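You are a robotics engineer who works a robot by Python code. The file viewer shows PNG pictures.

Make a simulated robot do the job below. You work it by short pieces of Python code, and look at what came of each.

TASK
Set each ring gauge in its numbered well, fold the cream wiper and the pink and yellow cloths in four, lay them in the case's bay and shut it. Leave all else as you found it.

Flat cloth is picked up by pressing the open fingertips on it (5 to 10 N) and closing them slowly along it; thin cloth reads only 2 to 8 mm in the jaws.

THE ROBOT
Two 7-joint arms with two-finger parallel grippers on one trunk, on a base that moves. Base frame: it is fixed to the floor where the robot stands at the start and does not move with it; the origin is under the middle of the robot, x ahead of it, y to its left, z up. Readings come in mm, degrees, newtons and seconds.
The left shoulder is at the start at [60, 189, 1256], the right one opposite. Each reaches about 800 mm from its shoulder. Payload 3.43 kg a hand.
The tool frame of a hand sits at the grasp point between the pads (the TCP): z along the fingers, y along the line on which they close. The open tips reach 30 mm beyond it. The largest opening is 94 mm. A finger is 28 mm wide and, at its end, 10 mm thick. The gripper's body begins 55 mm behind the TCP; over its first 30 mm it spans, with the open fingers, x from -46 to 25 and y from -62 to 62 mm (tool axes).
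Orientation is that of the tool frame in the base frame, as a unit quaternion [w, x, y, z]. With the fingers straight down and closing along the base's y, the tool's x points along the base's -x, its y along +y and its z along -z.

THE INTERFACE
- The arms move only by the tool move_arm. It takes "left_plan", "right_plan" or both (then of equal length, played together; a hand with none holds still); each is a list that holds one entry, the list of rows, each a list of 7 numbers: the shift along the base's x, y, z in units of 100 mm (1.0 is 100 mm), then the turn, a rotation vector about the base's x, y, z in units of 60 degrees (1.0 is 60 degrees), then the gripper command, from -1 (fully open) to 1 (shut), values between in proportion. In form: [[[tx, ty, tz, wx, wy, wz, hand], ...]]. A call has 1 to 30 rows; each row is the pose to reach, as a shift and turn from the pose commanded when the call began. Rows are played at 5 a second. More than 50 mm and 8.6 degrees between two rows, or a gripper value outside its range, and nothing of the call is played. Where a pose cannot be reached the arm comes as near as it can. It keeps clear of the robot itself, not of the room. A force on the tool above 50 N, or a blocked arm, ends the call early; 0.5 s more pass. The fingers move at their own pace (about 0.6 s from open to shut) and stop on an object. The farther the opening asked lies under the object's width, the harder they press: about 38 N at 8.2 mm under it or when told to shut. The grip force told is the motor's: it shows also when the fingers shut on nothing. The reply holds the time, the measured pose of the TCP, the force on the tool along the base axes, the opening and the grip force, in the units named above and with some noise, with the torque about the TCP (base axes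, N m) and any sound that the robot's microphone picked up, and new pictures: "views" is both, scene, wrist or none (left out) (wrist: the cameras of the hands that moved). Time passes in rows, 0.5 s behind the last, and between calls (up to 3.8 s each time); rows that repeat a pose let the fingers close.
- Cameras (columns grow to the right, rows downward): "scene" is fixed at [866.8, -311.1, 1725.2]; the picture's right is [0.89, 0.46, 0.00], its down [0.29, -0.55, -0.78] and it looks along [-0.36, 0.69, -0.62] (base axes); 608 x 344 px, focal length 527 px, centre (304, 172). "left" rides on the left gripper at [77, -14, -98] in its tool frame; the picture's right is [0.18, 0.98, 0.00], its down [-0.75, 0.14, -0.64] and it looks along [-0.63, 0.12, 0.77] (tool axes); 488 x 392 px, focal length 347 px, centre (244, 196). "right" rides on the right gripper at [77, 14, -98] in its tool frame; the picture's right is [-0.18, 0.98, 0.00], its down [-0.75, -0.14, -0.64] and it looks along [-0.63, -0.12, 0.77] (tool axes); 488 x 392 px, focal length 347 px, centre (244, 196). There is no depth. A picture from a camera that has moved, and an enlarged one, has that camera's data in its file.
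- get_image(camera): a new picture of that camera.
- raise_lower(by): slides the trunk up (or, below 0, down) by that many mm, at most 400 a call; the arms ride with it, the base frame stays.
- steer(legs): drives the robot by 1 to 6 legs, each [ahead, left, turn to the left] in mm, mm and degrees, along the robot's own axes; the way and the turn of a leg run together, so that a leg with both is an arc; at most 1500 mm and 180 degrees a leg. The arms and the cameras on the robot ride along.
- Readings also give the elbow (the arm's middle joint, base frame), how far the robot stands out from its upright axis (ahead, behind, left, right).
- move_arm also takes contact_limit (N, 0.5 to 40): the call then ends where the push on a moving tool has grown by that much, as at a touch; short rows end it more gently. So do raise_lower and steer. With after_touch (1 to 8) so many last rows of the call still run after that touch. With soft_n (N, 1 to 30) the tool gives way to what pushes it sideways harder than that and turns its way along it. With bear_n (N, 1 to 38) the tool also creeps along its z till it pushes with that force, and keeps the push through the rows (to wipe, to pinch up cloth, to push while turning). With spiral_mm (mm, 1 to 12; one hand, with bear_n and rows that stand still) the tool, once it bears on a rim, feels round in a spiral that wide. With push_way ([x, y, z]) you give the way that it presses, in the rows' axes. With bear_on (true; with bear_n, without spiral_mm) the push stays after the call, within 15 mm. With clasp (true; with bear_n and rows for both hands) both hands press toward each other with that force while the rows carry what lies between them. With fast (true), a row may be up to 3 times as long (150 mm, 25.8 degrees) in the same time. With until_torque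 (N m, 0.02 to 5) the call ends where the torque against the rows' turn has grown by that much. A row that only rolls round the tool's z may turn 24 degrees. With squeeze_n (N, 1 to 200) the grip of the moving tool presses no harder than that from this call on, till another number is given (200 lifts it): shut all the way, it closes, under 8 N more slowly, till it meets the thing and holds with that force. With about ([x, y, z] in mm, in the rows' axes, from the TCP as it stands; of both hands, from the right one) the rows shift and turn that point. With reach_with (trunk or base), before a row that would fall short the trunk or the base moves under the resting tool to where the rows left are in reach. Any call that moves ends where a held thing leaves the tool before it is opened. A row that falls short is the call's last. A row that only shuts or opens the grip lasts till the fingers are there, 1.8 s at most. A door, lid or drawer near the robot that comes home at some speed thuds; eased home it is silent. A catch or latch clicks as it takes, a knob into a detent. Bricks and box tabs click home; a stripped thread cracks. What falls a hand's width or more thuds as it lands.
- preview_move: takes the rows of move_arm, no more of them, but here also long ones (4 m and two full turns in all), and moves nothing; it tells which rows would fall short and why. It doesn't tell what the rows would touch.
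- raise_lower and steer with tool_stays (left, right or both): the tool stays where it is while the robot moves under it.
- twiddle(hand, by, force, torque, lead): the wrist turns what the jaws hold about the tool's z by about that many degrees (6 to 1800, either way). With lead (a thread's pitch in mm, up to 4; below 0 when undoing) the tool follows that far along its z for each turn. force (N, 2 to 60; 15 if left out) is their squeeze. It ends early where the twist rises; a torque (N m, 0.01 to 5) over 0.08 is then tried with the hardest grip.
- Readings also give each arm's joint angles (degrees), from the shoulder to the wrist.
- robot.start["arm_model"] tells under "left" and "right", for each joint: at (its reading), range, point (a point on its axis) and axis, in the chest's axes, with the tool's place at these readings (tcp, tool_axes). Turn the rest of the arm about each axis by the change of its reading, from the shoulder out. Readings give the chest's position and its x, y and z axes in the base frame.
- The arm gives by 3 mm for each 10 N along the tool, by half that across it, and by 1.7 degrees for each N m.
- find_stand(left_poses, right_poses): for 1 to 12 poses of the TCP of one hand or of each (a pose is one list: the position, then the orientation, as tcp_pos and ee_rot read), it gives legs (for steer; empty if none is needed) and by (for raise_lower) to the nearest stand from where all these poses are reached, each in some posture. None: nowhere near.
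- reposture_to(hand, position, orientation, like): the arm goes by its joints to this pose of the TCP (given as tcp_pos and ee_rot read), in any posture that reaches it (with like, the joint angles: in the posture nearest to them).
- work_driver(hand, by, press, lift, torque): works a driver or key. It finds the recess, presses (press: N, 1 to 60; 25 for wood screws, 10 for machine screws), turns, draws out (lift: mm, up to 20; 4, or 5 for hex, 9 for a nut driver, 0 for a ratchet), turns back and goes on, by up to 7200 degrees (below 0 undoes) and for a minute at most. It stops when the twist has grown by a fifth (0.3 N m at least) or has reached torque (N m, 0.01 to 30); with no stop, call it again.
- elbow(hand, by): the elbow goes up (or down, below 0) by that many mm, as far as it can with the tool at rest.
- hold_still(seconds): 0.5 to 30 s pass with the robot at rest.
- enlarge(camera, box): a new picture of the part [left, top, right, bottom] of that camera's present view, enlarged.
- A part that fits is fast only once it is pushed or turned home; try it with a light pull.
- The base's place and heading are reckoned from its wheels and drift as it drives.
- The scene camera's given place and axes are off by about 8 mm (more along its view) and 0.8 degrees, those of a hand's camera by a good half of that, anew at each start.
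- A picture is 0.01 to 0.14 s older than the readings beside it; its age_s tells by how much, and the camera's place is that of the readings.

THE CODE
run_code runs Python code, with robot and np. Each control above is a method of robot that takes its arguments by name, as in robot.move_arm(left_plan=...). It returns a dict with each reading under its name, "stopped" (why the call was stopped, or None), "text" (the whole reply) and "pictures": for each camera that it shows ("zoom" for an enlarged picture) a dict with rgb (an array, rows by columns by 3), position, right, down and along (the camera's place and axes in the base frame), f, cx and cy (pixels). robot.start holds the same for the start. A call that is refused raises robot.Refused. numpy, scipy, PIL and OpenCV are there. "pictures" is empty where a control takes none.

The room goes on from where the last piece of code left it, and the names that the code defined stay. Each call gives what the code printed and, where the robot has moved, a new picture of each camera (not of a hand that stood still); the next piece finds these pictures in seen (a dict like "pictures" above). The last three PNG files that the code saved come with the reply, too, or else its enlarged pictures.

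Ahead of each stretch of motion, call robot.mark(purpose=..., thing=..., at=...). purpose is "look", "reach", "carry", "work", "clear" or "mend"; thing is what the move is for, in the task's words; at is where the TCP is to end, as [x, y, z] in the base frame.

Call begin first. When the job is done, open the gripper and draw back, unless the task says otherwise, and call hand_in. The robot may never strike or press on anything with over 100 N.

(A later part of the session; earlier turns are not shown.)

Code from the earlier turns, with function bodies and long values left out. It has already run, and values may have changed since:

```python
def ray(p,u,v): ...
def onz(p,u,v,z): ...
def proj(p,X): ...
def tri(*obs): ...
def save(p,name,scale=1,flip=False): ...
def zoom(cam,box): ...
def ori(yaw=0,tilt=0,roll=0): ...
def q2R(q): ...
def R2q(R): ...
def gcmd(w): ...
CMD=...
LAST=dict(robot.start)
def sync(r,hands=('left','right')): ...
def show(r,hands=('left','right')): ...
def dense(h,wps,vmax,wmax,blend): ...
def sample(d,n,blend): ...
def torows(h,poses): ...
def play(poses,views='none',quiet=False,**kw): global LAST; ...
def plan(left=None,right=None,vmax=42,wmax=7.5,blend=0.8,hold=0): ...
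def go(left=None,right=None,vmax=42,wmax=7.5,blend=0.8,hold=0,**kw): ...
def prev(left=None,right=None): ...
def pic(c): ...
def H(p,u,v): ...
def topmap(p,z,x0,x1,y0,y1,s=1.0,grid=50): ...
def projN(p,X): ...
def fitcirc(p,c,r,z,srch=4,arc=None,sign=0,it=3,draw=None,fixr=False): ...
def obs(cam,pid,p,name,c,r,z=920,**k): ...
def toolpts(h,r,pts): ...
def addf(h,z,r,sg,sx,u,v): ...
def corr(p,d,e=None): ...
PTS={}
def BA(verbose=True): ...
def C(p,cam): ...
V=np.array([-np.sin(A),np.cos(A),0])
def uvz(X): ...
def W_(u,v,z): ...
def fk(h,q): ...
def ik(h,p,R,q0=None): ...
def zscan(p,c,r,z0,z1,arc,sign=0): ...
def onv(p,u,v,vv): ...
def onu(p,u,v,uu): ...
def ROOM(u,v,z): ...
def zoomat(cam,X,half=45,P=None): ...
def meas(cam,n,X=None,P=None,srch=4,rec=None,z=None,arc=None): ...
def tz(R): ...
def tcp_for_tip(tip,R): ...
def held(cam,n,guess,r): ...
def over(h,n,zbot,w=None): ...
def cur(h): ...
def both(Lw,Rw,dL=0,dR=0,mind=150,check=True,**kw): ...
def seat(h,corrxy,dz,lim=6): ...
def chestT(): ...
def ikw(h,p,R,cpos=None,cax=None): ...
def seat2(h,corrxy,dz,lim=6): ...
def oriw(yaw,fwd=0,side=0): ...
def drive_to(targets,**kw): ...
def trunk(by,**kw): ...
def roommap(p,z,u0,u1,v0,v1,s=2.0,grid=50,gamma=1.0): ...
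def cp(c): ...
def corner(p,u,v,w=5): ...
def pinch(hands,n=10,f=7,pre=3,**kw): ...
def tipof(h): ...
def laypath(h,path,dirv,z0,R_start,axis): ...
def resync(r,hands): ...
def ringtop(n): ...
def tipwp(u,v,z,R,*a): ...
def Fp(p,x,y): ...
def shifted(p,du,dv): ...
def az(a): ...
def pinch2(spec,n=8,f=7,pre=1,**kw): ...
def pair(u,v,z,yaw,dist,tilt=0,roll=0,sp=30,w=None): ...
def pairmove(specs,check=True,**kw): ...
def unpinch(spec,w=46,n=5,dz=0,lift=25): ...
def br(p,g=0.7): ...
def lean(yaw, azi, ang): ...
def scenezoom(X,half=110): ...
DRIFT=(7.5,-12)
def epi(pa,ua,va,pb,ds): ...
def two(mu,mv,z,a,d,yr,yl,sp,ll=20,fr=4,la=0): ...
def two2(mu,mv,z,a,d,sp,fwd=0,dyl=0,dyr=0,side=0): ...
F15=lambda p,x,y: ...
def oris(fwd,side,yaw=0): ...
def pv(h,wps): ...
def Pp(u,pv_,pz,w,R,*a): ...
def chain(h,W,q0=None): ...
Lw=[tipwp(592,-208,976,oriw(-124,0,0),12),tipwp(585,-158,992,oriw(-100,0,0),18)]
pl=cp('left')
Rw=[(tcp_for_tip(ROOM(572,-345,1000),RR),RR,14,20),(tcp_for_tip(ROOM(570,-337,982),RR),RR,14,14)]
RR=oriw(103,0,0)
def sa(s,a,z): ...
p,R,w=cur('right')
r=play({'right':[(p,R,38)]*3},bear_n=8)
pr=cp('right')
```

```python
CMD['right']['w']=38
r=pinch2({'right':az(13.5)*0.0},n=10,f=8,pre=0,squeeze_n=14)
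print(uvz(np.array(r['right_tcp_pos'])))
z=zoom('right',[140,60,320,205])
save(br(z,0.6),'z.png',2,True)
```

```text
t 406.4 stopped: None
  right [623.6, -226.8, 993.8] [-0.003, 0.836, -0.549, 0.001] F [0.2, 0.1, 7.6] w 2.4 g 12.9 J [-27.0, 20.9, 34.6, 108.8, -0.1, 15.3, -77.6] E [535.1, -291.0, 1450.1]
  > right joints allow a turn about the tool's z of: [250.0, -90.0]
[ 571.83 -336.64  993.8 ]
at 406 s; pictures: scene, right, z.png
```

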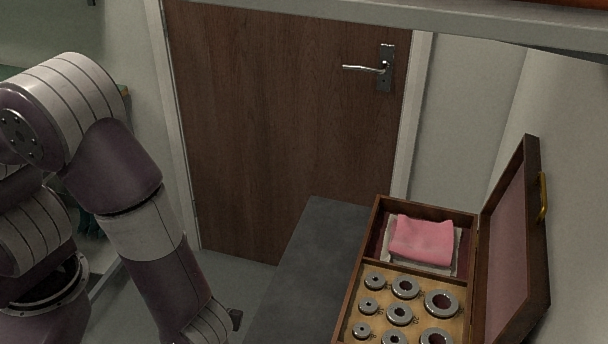

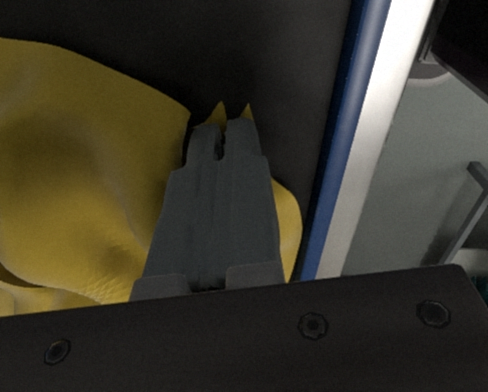

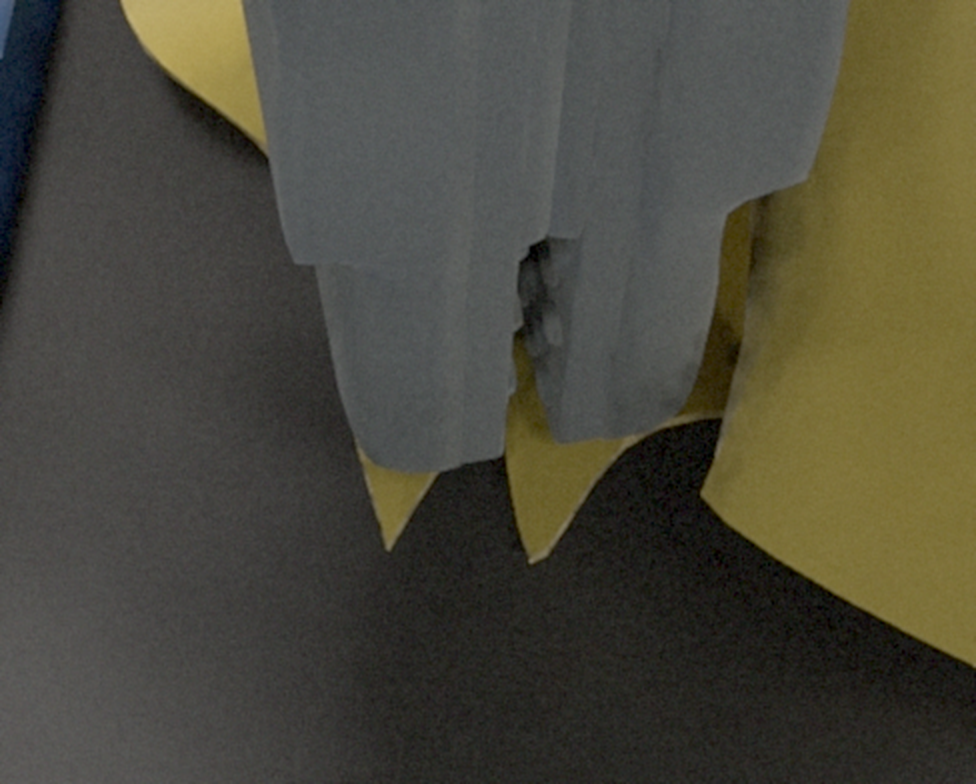

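```python
S=[two2(576,-250,1010,87,186,18,dyl=-4,dyr=10),two2(578,-268,1150,90,196,30,fwd=5)]
robot.mark(purpose='carry',thing='yellow cloth',at=[float(x) for x in S[-1][1][0]])
r=both([s[0] for s in S],[s[1] for s in S],mind=150,views='none'); resync(r,['right'])
pl=cp('left'); pr=cp('right')
save(br(pr,0.7),'r.png',2,True); save(br(pl,0.8),'l.png',2,True)
```

```text
gap [181, 182, 182, 183, 186, 188, 190, 194, 196]
t 408.7 stopped: None
  left [596.4, -62.9, 1179.8] [0.026, 0.638, 0.769, 0.033] F [0.0, 0.2, 0.3] w 2.6 g 16.3 J [-14.8, -9.4, 24.1, 117.6, -2.1, 43.0, -71.9] E [357.0, -42.9, 1542.2]
  right [632.7, -255.8, 1176.8] [-0.031, 0.768, -0.639, 0.027] F [-0.2, 0.4, -0.7] w 2.4 g 12.1 J [-22.8, -3.2, 19.8, 116.4, -2.7, 42.5, -67.1] E [426.0, -375.2, 1541.1]
  > left joints allow a turn about the tool's z of: [100.0, -240.0]
  > right joints allow a turn about the tool's z of: [240.0, -100.0]
at 409 s; pictures: scene, right, left, r.png, l.png
```

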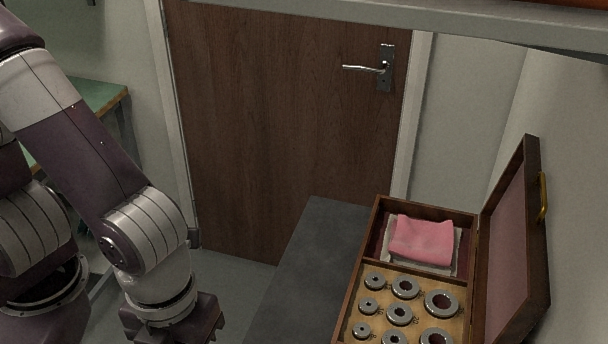

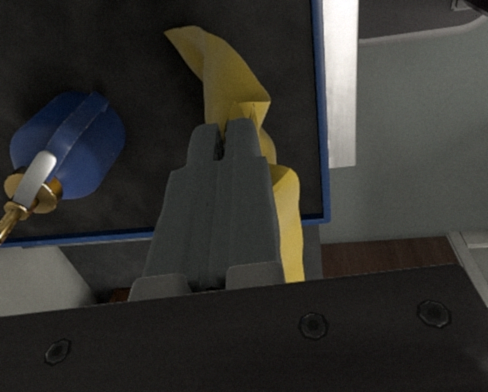

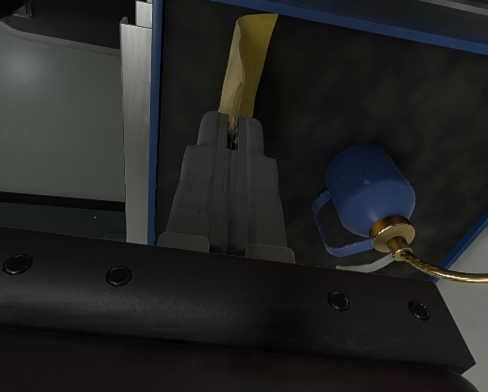

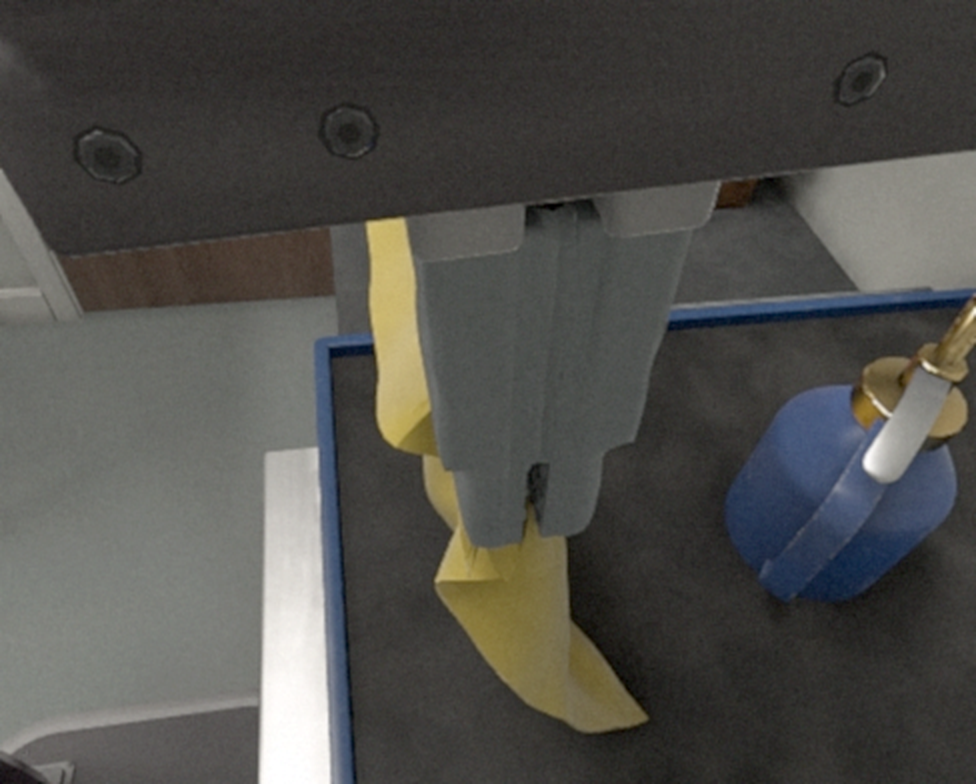

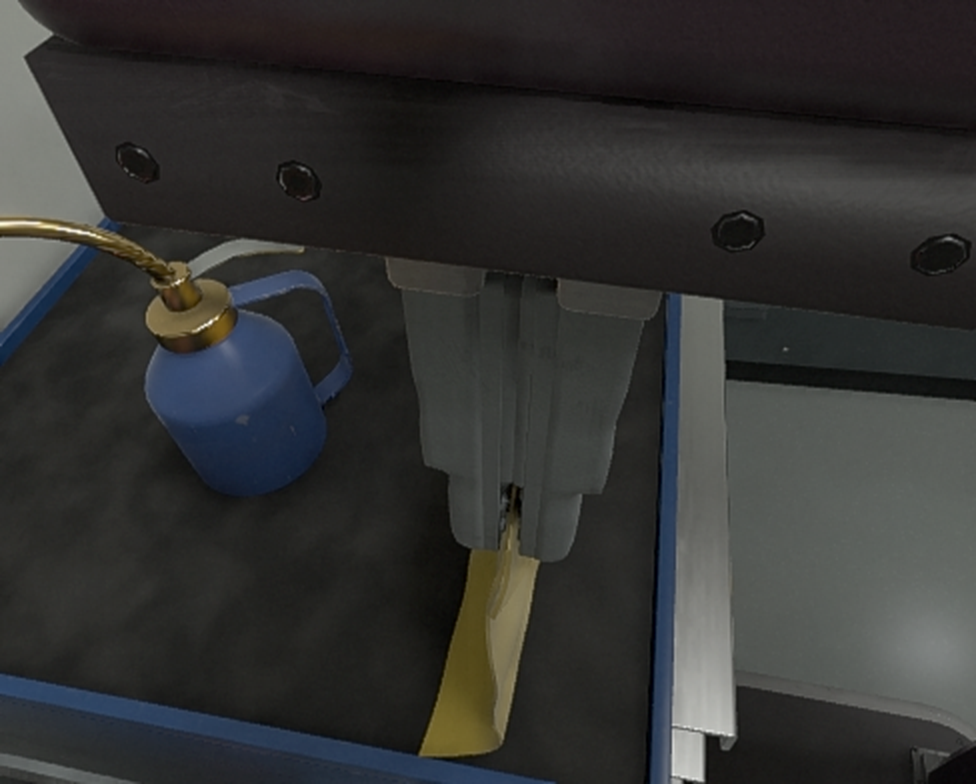

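```python
A=onz(*Fp(pl,421,755),965);B=onz(*Fp(pr,649,718),965);print(uvz(A),uvz(B),np.linalg.norm(A-B))
print(uvz(onz(*Fp(pl,499,746),966)))
# stand check
for base in [(175,230),(200,200)]:
    x,y,hd=LAST['robot x, y, heading']; cpos,ca=chestT(); sh=ROOM(base[0],base[1],0)-np.array([x,y,0])
    print(base)
    for nm,h,w in [('farR','right',two2(697,378,1006,90,221,12,fwd=8)[1]),('farL','left',two2(697,378,1006,90,221,12,fwd=8)[0]),('relL','left',two2(586,365,917,90,221,12,fwd=5)[0]),('relR','right',two2(586,365,917,90,221,12,fwd=5)[1]),('drL','left',two2(503,370,1088,90,221,12)[0]),
        ('grip','left',Pp(604,503,898,66,oris(25,-45))),('bay0','left',tipwp(810,535,1110,oris(25,-17))),('bay1','left',tipwp(812,285,1056,oris(25,-24))),('bay2','left',tipwp(812,404,960,oris(25,-45)))]:
        q,e=ikw(h,w[0],w[1],cpos=cpos+sh); print('  ',nm,np.round(q),round(e,1))
```

```text
[ 625.77 -153.71  965.  ] [ 652.88 -375.23  965.  ] 223.16761743938213
[ 594.05 -162.44  966.  ]
(175, 230)
   farR [-29.  46.  14.  73.  -6.  40. -58.] 0.0
   farL [  11.   33.   22.   87.    3.   29. -102.] 0.0
   relL [  12.   24.   46.   95.    5.   10. -105.] 0.0
   relR [-34.  41.  25.  91.  -9.  18. -49.] 0.0
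   drL [  15.    1.   21.  125.    0.   32. -104.] 0.0
   grip [ 41.  31.  65.  70.  73.  53. -95.] 0.0
   bay0 [ 23.  40.  15.  66.  34.  45. -39.] 0.0
   bay1 [ -4.  34.  32.  66.  46.  27. -27.] 0.0
   bay2 [ 18.  56.  34.  50.  72.  50. -60.] 0.0
(200, 200)
   farR [-34.  45.  15.  75.  -7.  39. -53.] 0.0
   farL [  16.   30.   25.   91.    4.   27. -108.] 0.0
   relL [  18.   17.   57.   92.    8.   10. -114.] 0.0
   relR [-40.  41.  26.  92. -10.  18. -42.] 0.0
   drL [  23.   -1.   21.  129.    0.   31. -112.] 0.0
   grip [ 47.  34.  59.  74.  68.  54. -97.] 0.0
   bay0 [ 27.  37.  17.  69.  36.  46. -45.] 0.0
   bay1 [ -0.  25.  41.  68.  51.  27. -35.] 0.0
   bay2 [ 22.  53.  36.  54.  72.  52. -65.] 0.0
at 409 s; pictures: none, as the robot has not moved
```

```python
robot.mark(purpose='carry',thing='yellow cloth',at=[float(x) for x in ROOM(533,141,1180)])
r=drive_to([(185,225,9.5)])
print(uvz(tipof('left')),uvz(tipof('right')))
pl=cp('left'); pr=cp('right'); ps=cp('scene')
save(br(pr,0.7),'r.png',1.5,True); save(br(pl,0.8),'l.png',1.5,True)
z=scenezoom(ROOM(540,240,1020),165); save(br(z,0.75),'z.png',2,False)
```

```text
[[-60.387430723426704, 505.434125740315, 0.0]]
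t 411.6 stopped: None
  left [462.8, 431.7, 1179.8] [0.028, 0.642, 0.765, 0.032] F [0.1, 0.6, 0.2] w 2.6 g 15.7 J [-15.0, -9.3, 24.2, 117.6, -2.2, 43.0, -71.7] E [224.9, 452.1, 1542.1]
  right [496.1, 238.9, 1177.5] [-0.03, 0.765, -0.643, 0.029] F [-0.5, 0.8, 0.0] w 2.4 g 13.0 J [-22.7, -3.3, 19.8, 116.5, -2.7, 42.6, -67.1] E [290.1, 119.1, 1540.8]
base [188.47 232.75   0.  ] 8.2
[ 536.27  340.06 1149.91] [ 533.82  144.29 1147.6 ]
at 413 s; pictures: scene, right, left, r.png, l.png, z.png
```

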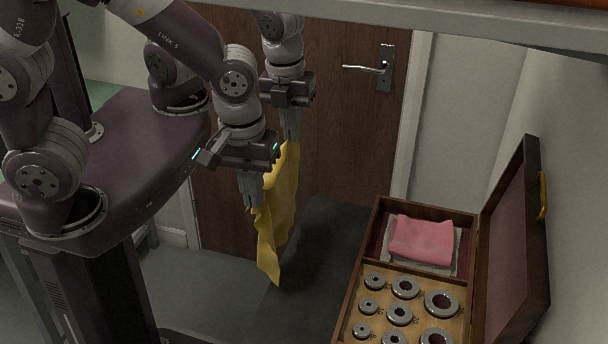

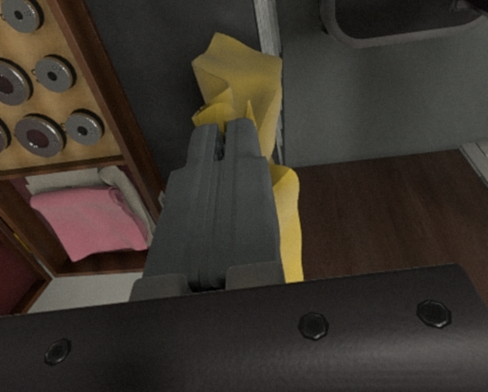

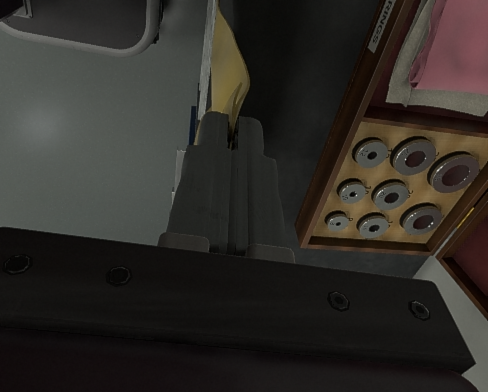

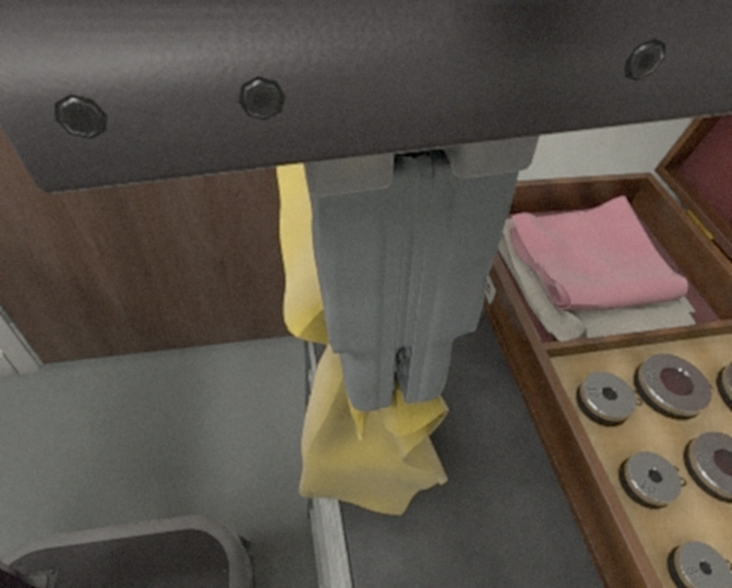

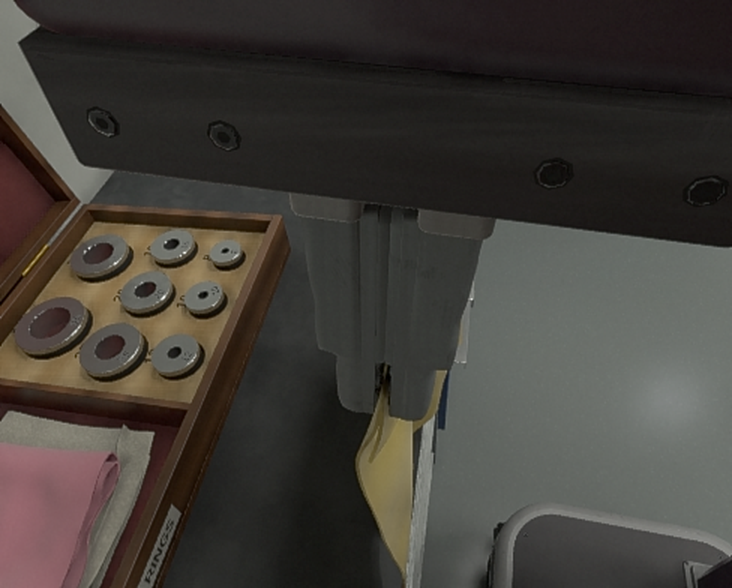

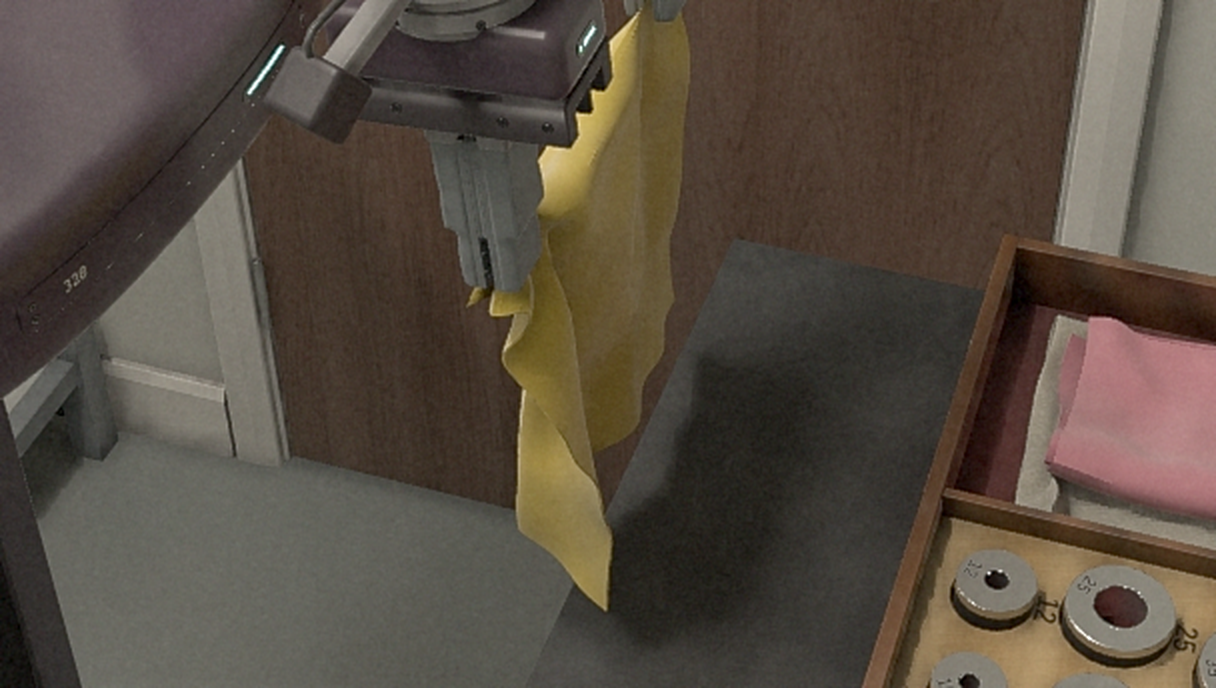

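```python
print(list(PTS.keys()), DRIFT)
for n in ['t8','t10','t12','t20','t25']:
    if n in PTS: print(n,uvz(PTS[n]))
for nm,xy in [('10',(205,295)),('8',(226,251)),('20',(147,290)),('12',(175,353)),('35',(52,323))]:
    print(nm,uvz(onz(*F15(pl,*xy),943)))
for nm,xy in [('10',(651,476)),('12',(606,394)),('25',(675,381))]:
    print('R',nm,uvz(onz(*F15(pr,*xy),943)))
for nm,xy in [('12',(996,579)),('25',(1120,605))]:
    print('S',nm,uvz(onz(*H(z,*xy),943)))
p,R,w=cur('left')
robot.mark(purpose='work',thing='yellow cloth',at=[float(x) for x in p+36*V])
r=play({'left':[(p+V*4*(i+1),R,w) for i in range(9)]},contact_limit=1.5)
print(uvz(tipof('left')),uvz(tipof('right')))
pl=cp('left'); pr=cp('right')
save(br(pr,0.7),'r.png',1.5,True); save(br(pl,0.8),'l.png',1.5,True)
z=scenezoom(ROOM(540,240,1020),165); save(br(z,0.75),'z.png',2,False)
```

```text
['r10', 'r12', 'r16', 'r20', 'r25', 'r30', 'r35', 'r8', 'w10', 'w12', 'w16', 'w20', 'w25', 'w35', 'w8', 'w30'] (7.5, -12)
10 [741.05 152.83 943.  ]
8 [741.87  97.09 943.  ]
20 [797.91 153.01 943.  ]
12 [742.08 215.46 943.  ]
35 [867.18 199.11 943.  ]
R 10 [739.53 155.51 943.  ]
R 12 [739.83 217.25 943.  ]
R 25 [799.5  219.24 943.  ]
S 12 [739.89 220.49 943.  ]
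S 25 [798.35 222.81 943.  ]
t 414.2 stopped: stopped in row 6 (left hand): the force on the tool changed by as much as was asked; the commanded pose now lies on the row's line, as far along as the tool got
  left [461.4, 444.7, 1179.5] [0.026, 0.642, 0.765, 0.033] F [0.1, -0.7, 0.2] w 2.6 g 16.5 J [-11.5, -10.1, 24.3, 118.5, -1.7, 42.7, -75.5] E [221.1, 454.9, 1542.0]
  > left joints allow a turn about the tool's z of: [90.0, -240.0]
  > stopped in row 6 (left hand): the force on the tool changed by as much as was asked; the commanded pose now lies on the row's line, as far along as the tool got
[ 537.23  353.23 1149.61] [ 533.82  144.29 1147.6 ]
at 415 s; pictures: scene, left, r.png, l.png, z.png
```

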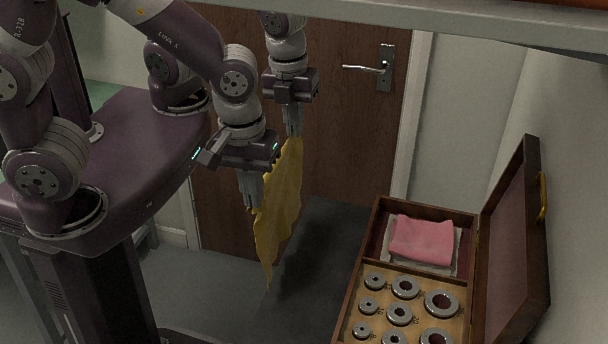

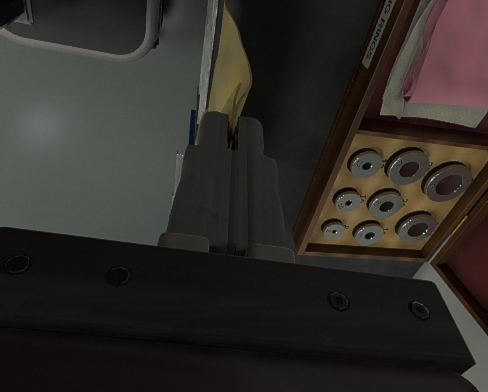

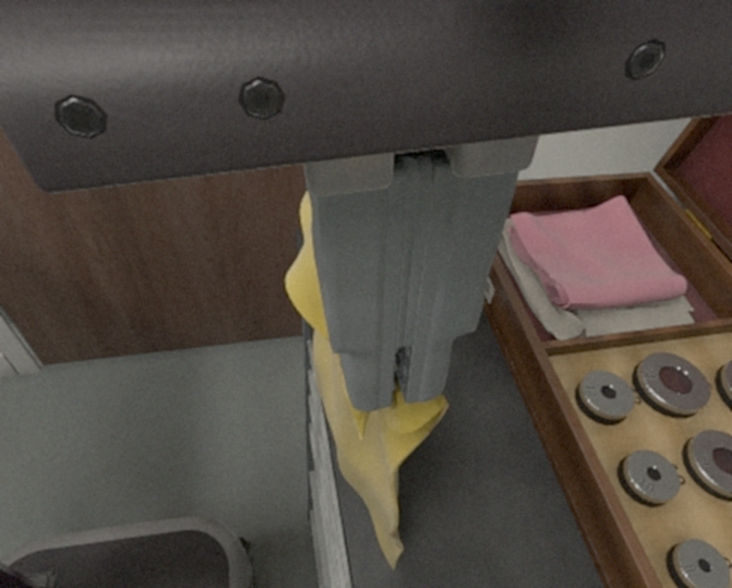

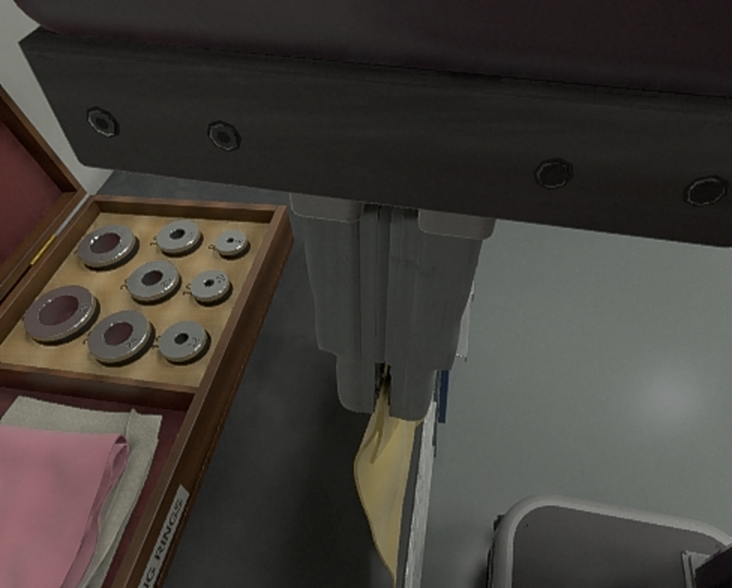

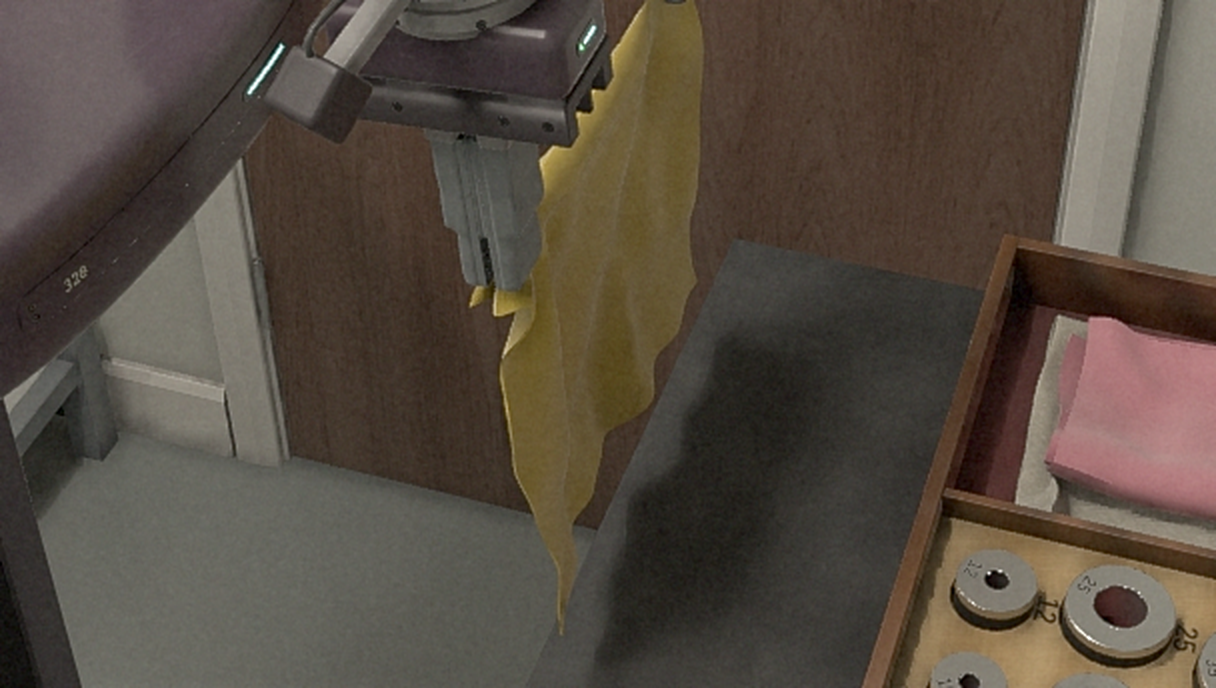

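```python
B,e=tri(F15(pr,392,570),H(z,561,635)); print('right bottom',uvz(B),e)
D=207
S=[two2(512,330,1135,90,D,26,fwd=2),two2(500,366,1090,90,D,18,fwd=0),two2(520,367,1045,90,D,20),two2(595,367,1012,90,D,22,fwd=2),two2(688,367,1005,90,D,18,fwd=8)]
robot.mark(purpose='work',thing='yellow cloth',at=[float(x) for x in S[-1][1][0]])
r=both([s[0] for s in S],[s[1] for s in S],mind=150,views='none')
ps=cp('scene'); pl=cp('left'); pr=cp('right')
z=scenezoom(ROOM(610,360,950),130)
save(br(z,0.75),'z.png',2,False)
save(roommap(pl,901,490,760,330,540,3.0,25,0.6),'m.png',1,False)
save(roommap(z,901,490,760,190,540,2.5,25,0.7),'m3.png',1,False)
```

```text
right bottom [556.26 129.94 941.1 ] [2.4, 2.4]
gap [208, 208, 207, 207, 207, 207, 207, 207, 207, 207, 207, 207, 207, 207, 207, 207, 207, 207, 207, 206]
t 420.2 stopped: None
  left [586.4, 587.4, 1034.5] [0.044, 0.637, 0.768, 0.053] F [0.0, 0.0, 0.1] w 2.6 g 15.7 J [9.9, 25.3, 30.7, 90.0, 2.1, 26.1, -99.3] E [385.0, 525.0, 1443.9]
  right [626.2, 382.2, 1034.1] [-0.055, 0.767, -0.638, 0.042] F [-0.5, -0.1, 0.1] w 2.2 g 12.8 J [-30.3, 40.3, 19.4, 77.1, -5.8, 36.2, -57.4] E [431.9, 243.0, 1412.0]
  > left joints allow a turn about the tool's z of: [70.0, -270.0]
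  > right joints allow a turn about the tool's z of: [230.0, -110.0]
at 420 s; pictures: scene, right, left, z.png, m.png, m3.png
```

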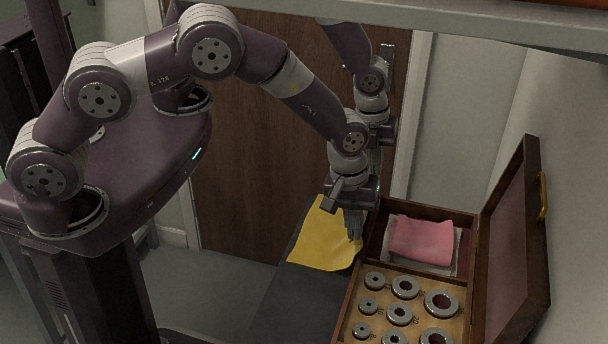

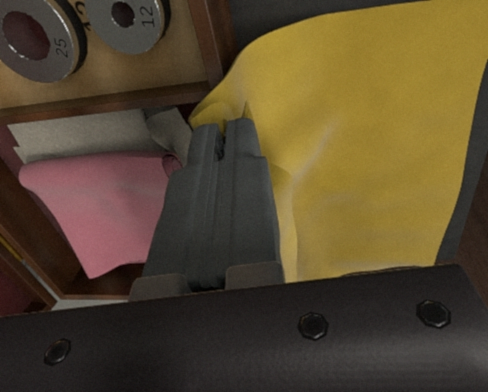

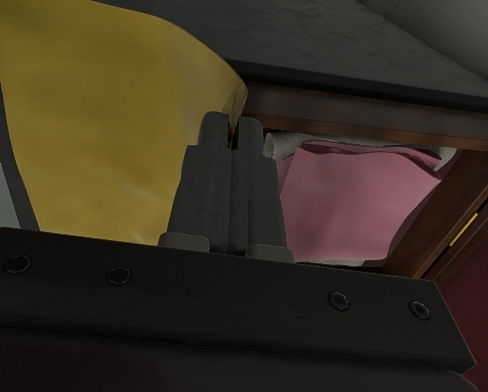

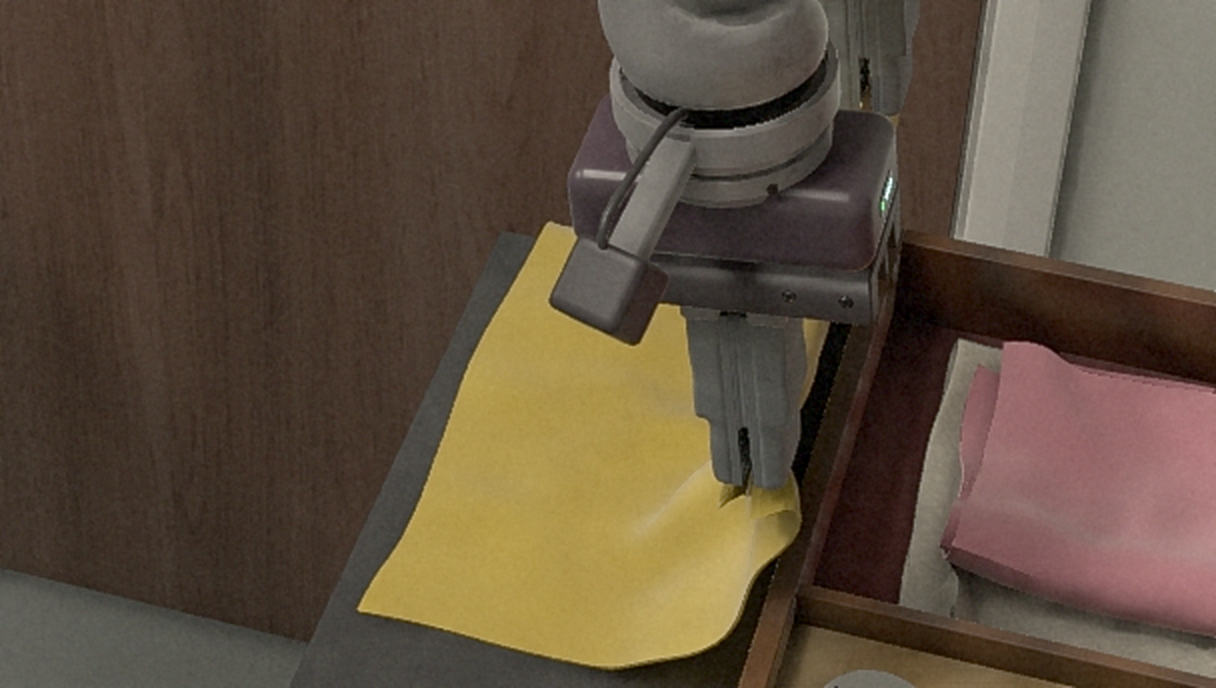

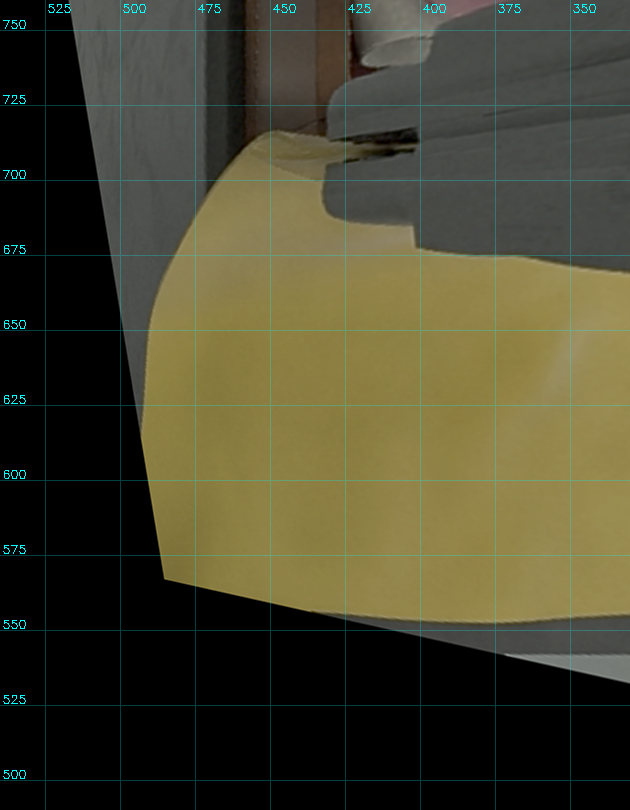

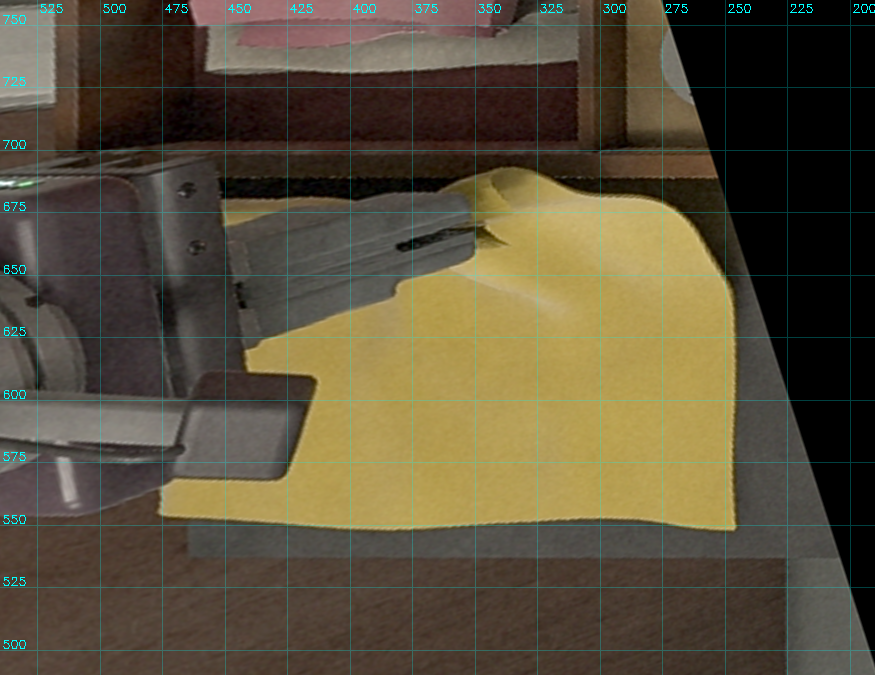

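```python
S=[two2(655,367,998,90,D,16,fwd=14),two2(612,367,975,88,D,18,fwd=10),two2(594,367,945,87,D,12,fwd=4)]
robot.mark(purpose='work',thing='yellow cloth',at=[float(x) for x in S[-1][1][0]])
r=both([s[0] for s in S],[s[1] for s in S],mind=150,views='none')
print(uvz(tipof('left')),uvz(tipof('right')))
ps=cp('scene'); pl=cp('left'); pr=cp('right')
z=scenezoom(ROOM(610,370,930),130)
save(br(z,0.75),'z.png',2,False)
save(roommap(pl,901,520,720,380,540,4.0,25,0.6),'m.png',1,False)
save(roommap(pr,901,520,720,210,370,4.0,25,0.7),'m2.png',1,False)
```

```text
gap [207, 207, 207, 206, 206, 206, 206, 206, 206, 206]
t 422.6 stopped: None
  left [501.9, 570.8, 974.7] [0.022, 0.658, 0.752, 0.026] F [0.2, 0.0, 0.4] w 2.6 g 16.0 J [11.5, 22.4, 40.1, 100.8, 3.3, 12.8, -105.3] E [382.2, 530.0, 1430.0]
  right [530.2, 364.6, 973.8] [-0.029, 0.752, -0.658, 0.021] F [-0.4, 0.5, 0.1] w 2.2 g 12.2 J [-36.1, 34.9, 29.1, 90.6, -5.8, 21.9, -47.9] E [409.2, 257.2, 1409.0]
  > left joints allow a turn about the tool's z of: [60.0, -280.0]
  > right joints allow a turn about the tool's z of: [220.0, -120.0]
[599.42 470.36 945.  ] [588.58 263.64 945.  ]
at 423 s; pictures: scene, right, left, z.png, m.png, m2.png
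```

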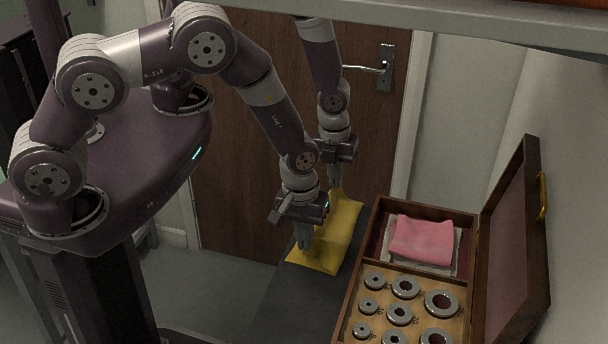

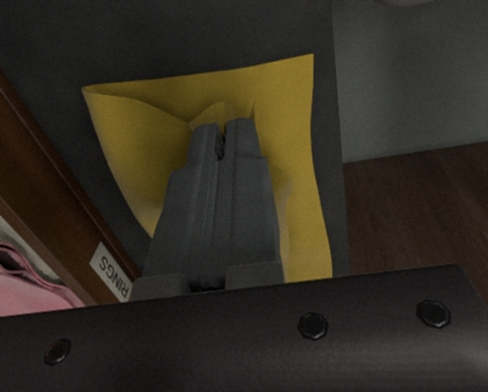

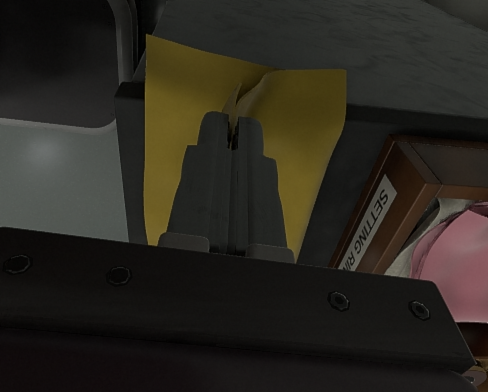

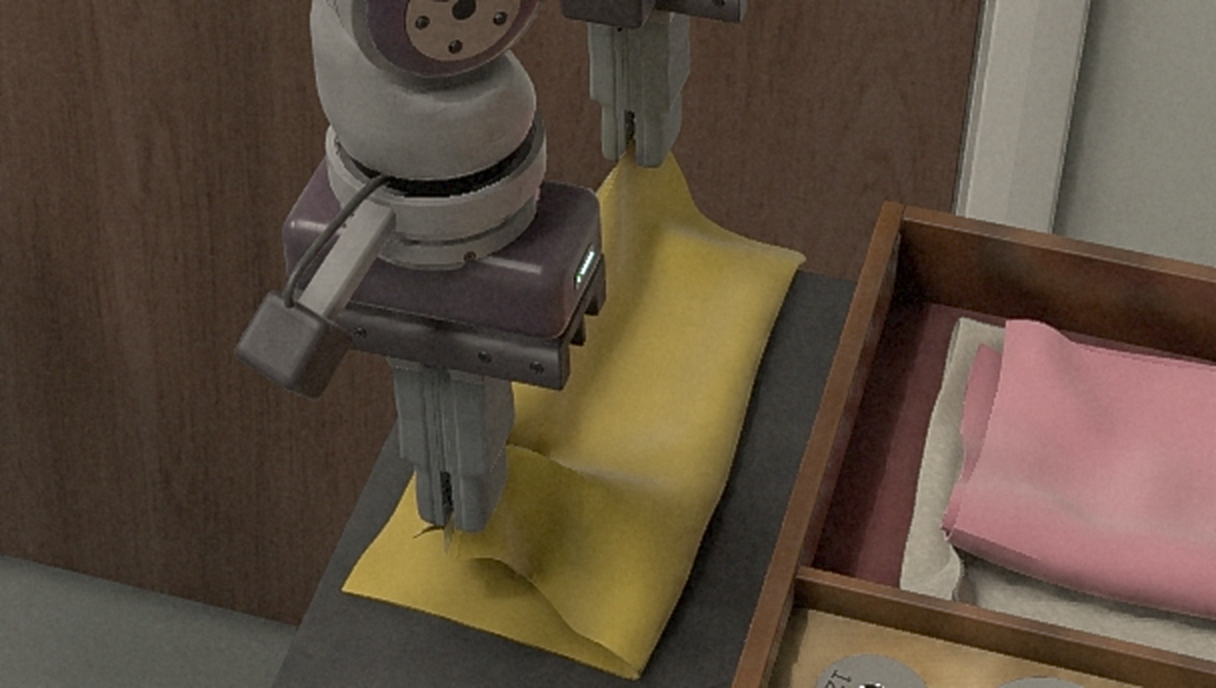

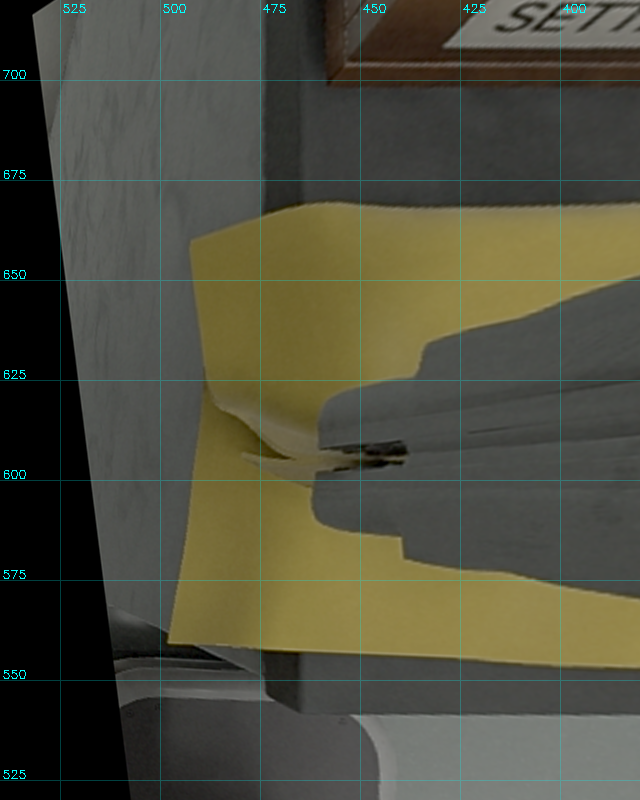

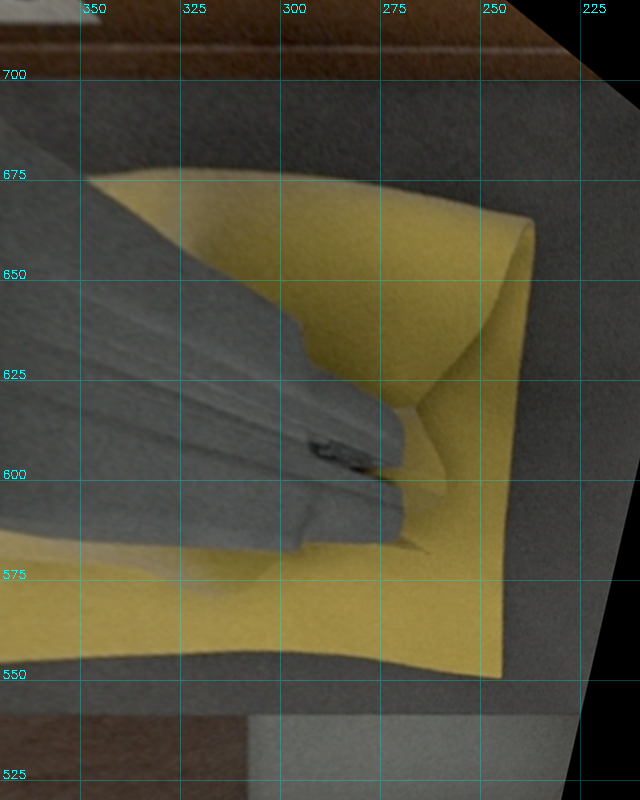

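```python
def lr(ul,zl,ur,zr,sp,fwd=4,vl=470.5,vr=263.5):
    RL=oriw(-91,fwd,0); RR=oriw(89,fwd,0)
    return (tcp_for_tip(ROOM(ul,vl,zl),RL),RL,None,sp),(tcp_for_tip(ROOM(ur,vr,zr),RR),RR,None,sp)
S=[lr(630,982,624,982,20,5),lr(668,994,664,995,20,6),lr(696,988,692,990,16,7),lr(686,974,680,980,12,9),lr(648,965,641,972,15,9),lr(620,942,608,946,14,6),lr(605,924,590,924,10,3)]
robot.mark(purpose='mend',thing='yellow cloth',at=[float(x) for x in S[-1][1][0]])
r=both([s[0] for s in S],[s[1] for s in S],mind=150,views='none')
print(uvz(tipof('left')),uvz(tipof('right')))
ps=cp('scene'); pl=cp('left'); pr=cp('right')
z=scenezoom(ROOM(610,370,930),130)
save(br(z,0.75),'z.png',2,False)
save(roommap(pl,901,520,720,380,540,4.0,25,0.6),'m.png',1,False)
save(roommap(pr,901,520,720,210,370,4.0,25,0.7),'m2.png',1,False)
```

```text
gap [207, 207, 207, 207, 207, 207, 207, 207, 207, 207, 207, 207, 207, 207, 207, 207, 207, 207]
t 426.7 stopped: None
  left [507.4, 571.9, 953.6] [0.017, 0.647, 0.762, 0.021] F [0.1, 0.1, 0.3] w 2.6 g 16.2 J [11.2, 27.0, 40.2, 97.5, 1.9, 12.1, -101.9] E [396.0, 534.0, 1411.0]
  right [531.5, 365.2, 953.3] [-0.022, 0.762, -0.647, 0.016] F [-0.5, 0.3, -0.4] w 2.2 g 12.1 J [-35.8, 38.5, 29.5, 88.0, -4.6, 21.3, -51.2] E [417.1, 263.0, 1391.9]
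  > left joints allow a turn about the tool's z of: [70.0, -270.0]
  > right joints allow a turn about the tool's z of: [220.0, -120.0]
[605.  470.5 924. ] [590.  263.5 924. ]
at 427 s; pictures: scene, right, left, z.png, m.png, m2.png
```

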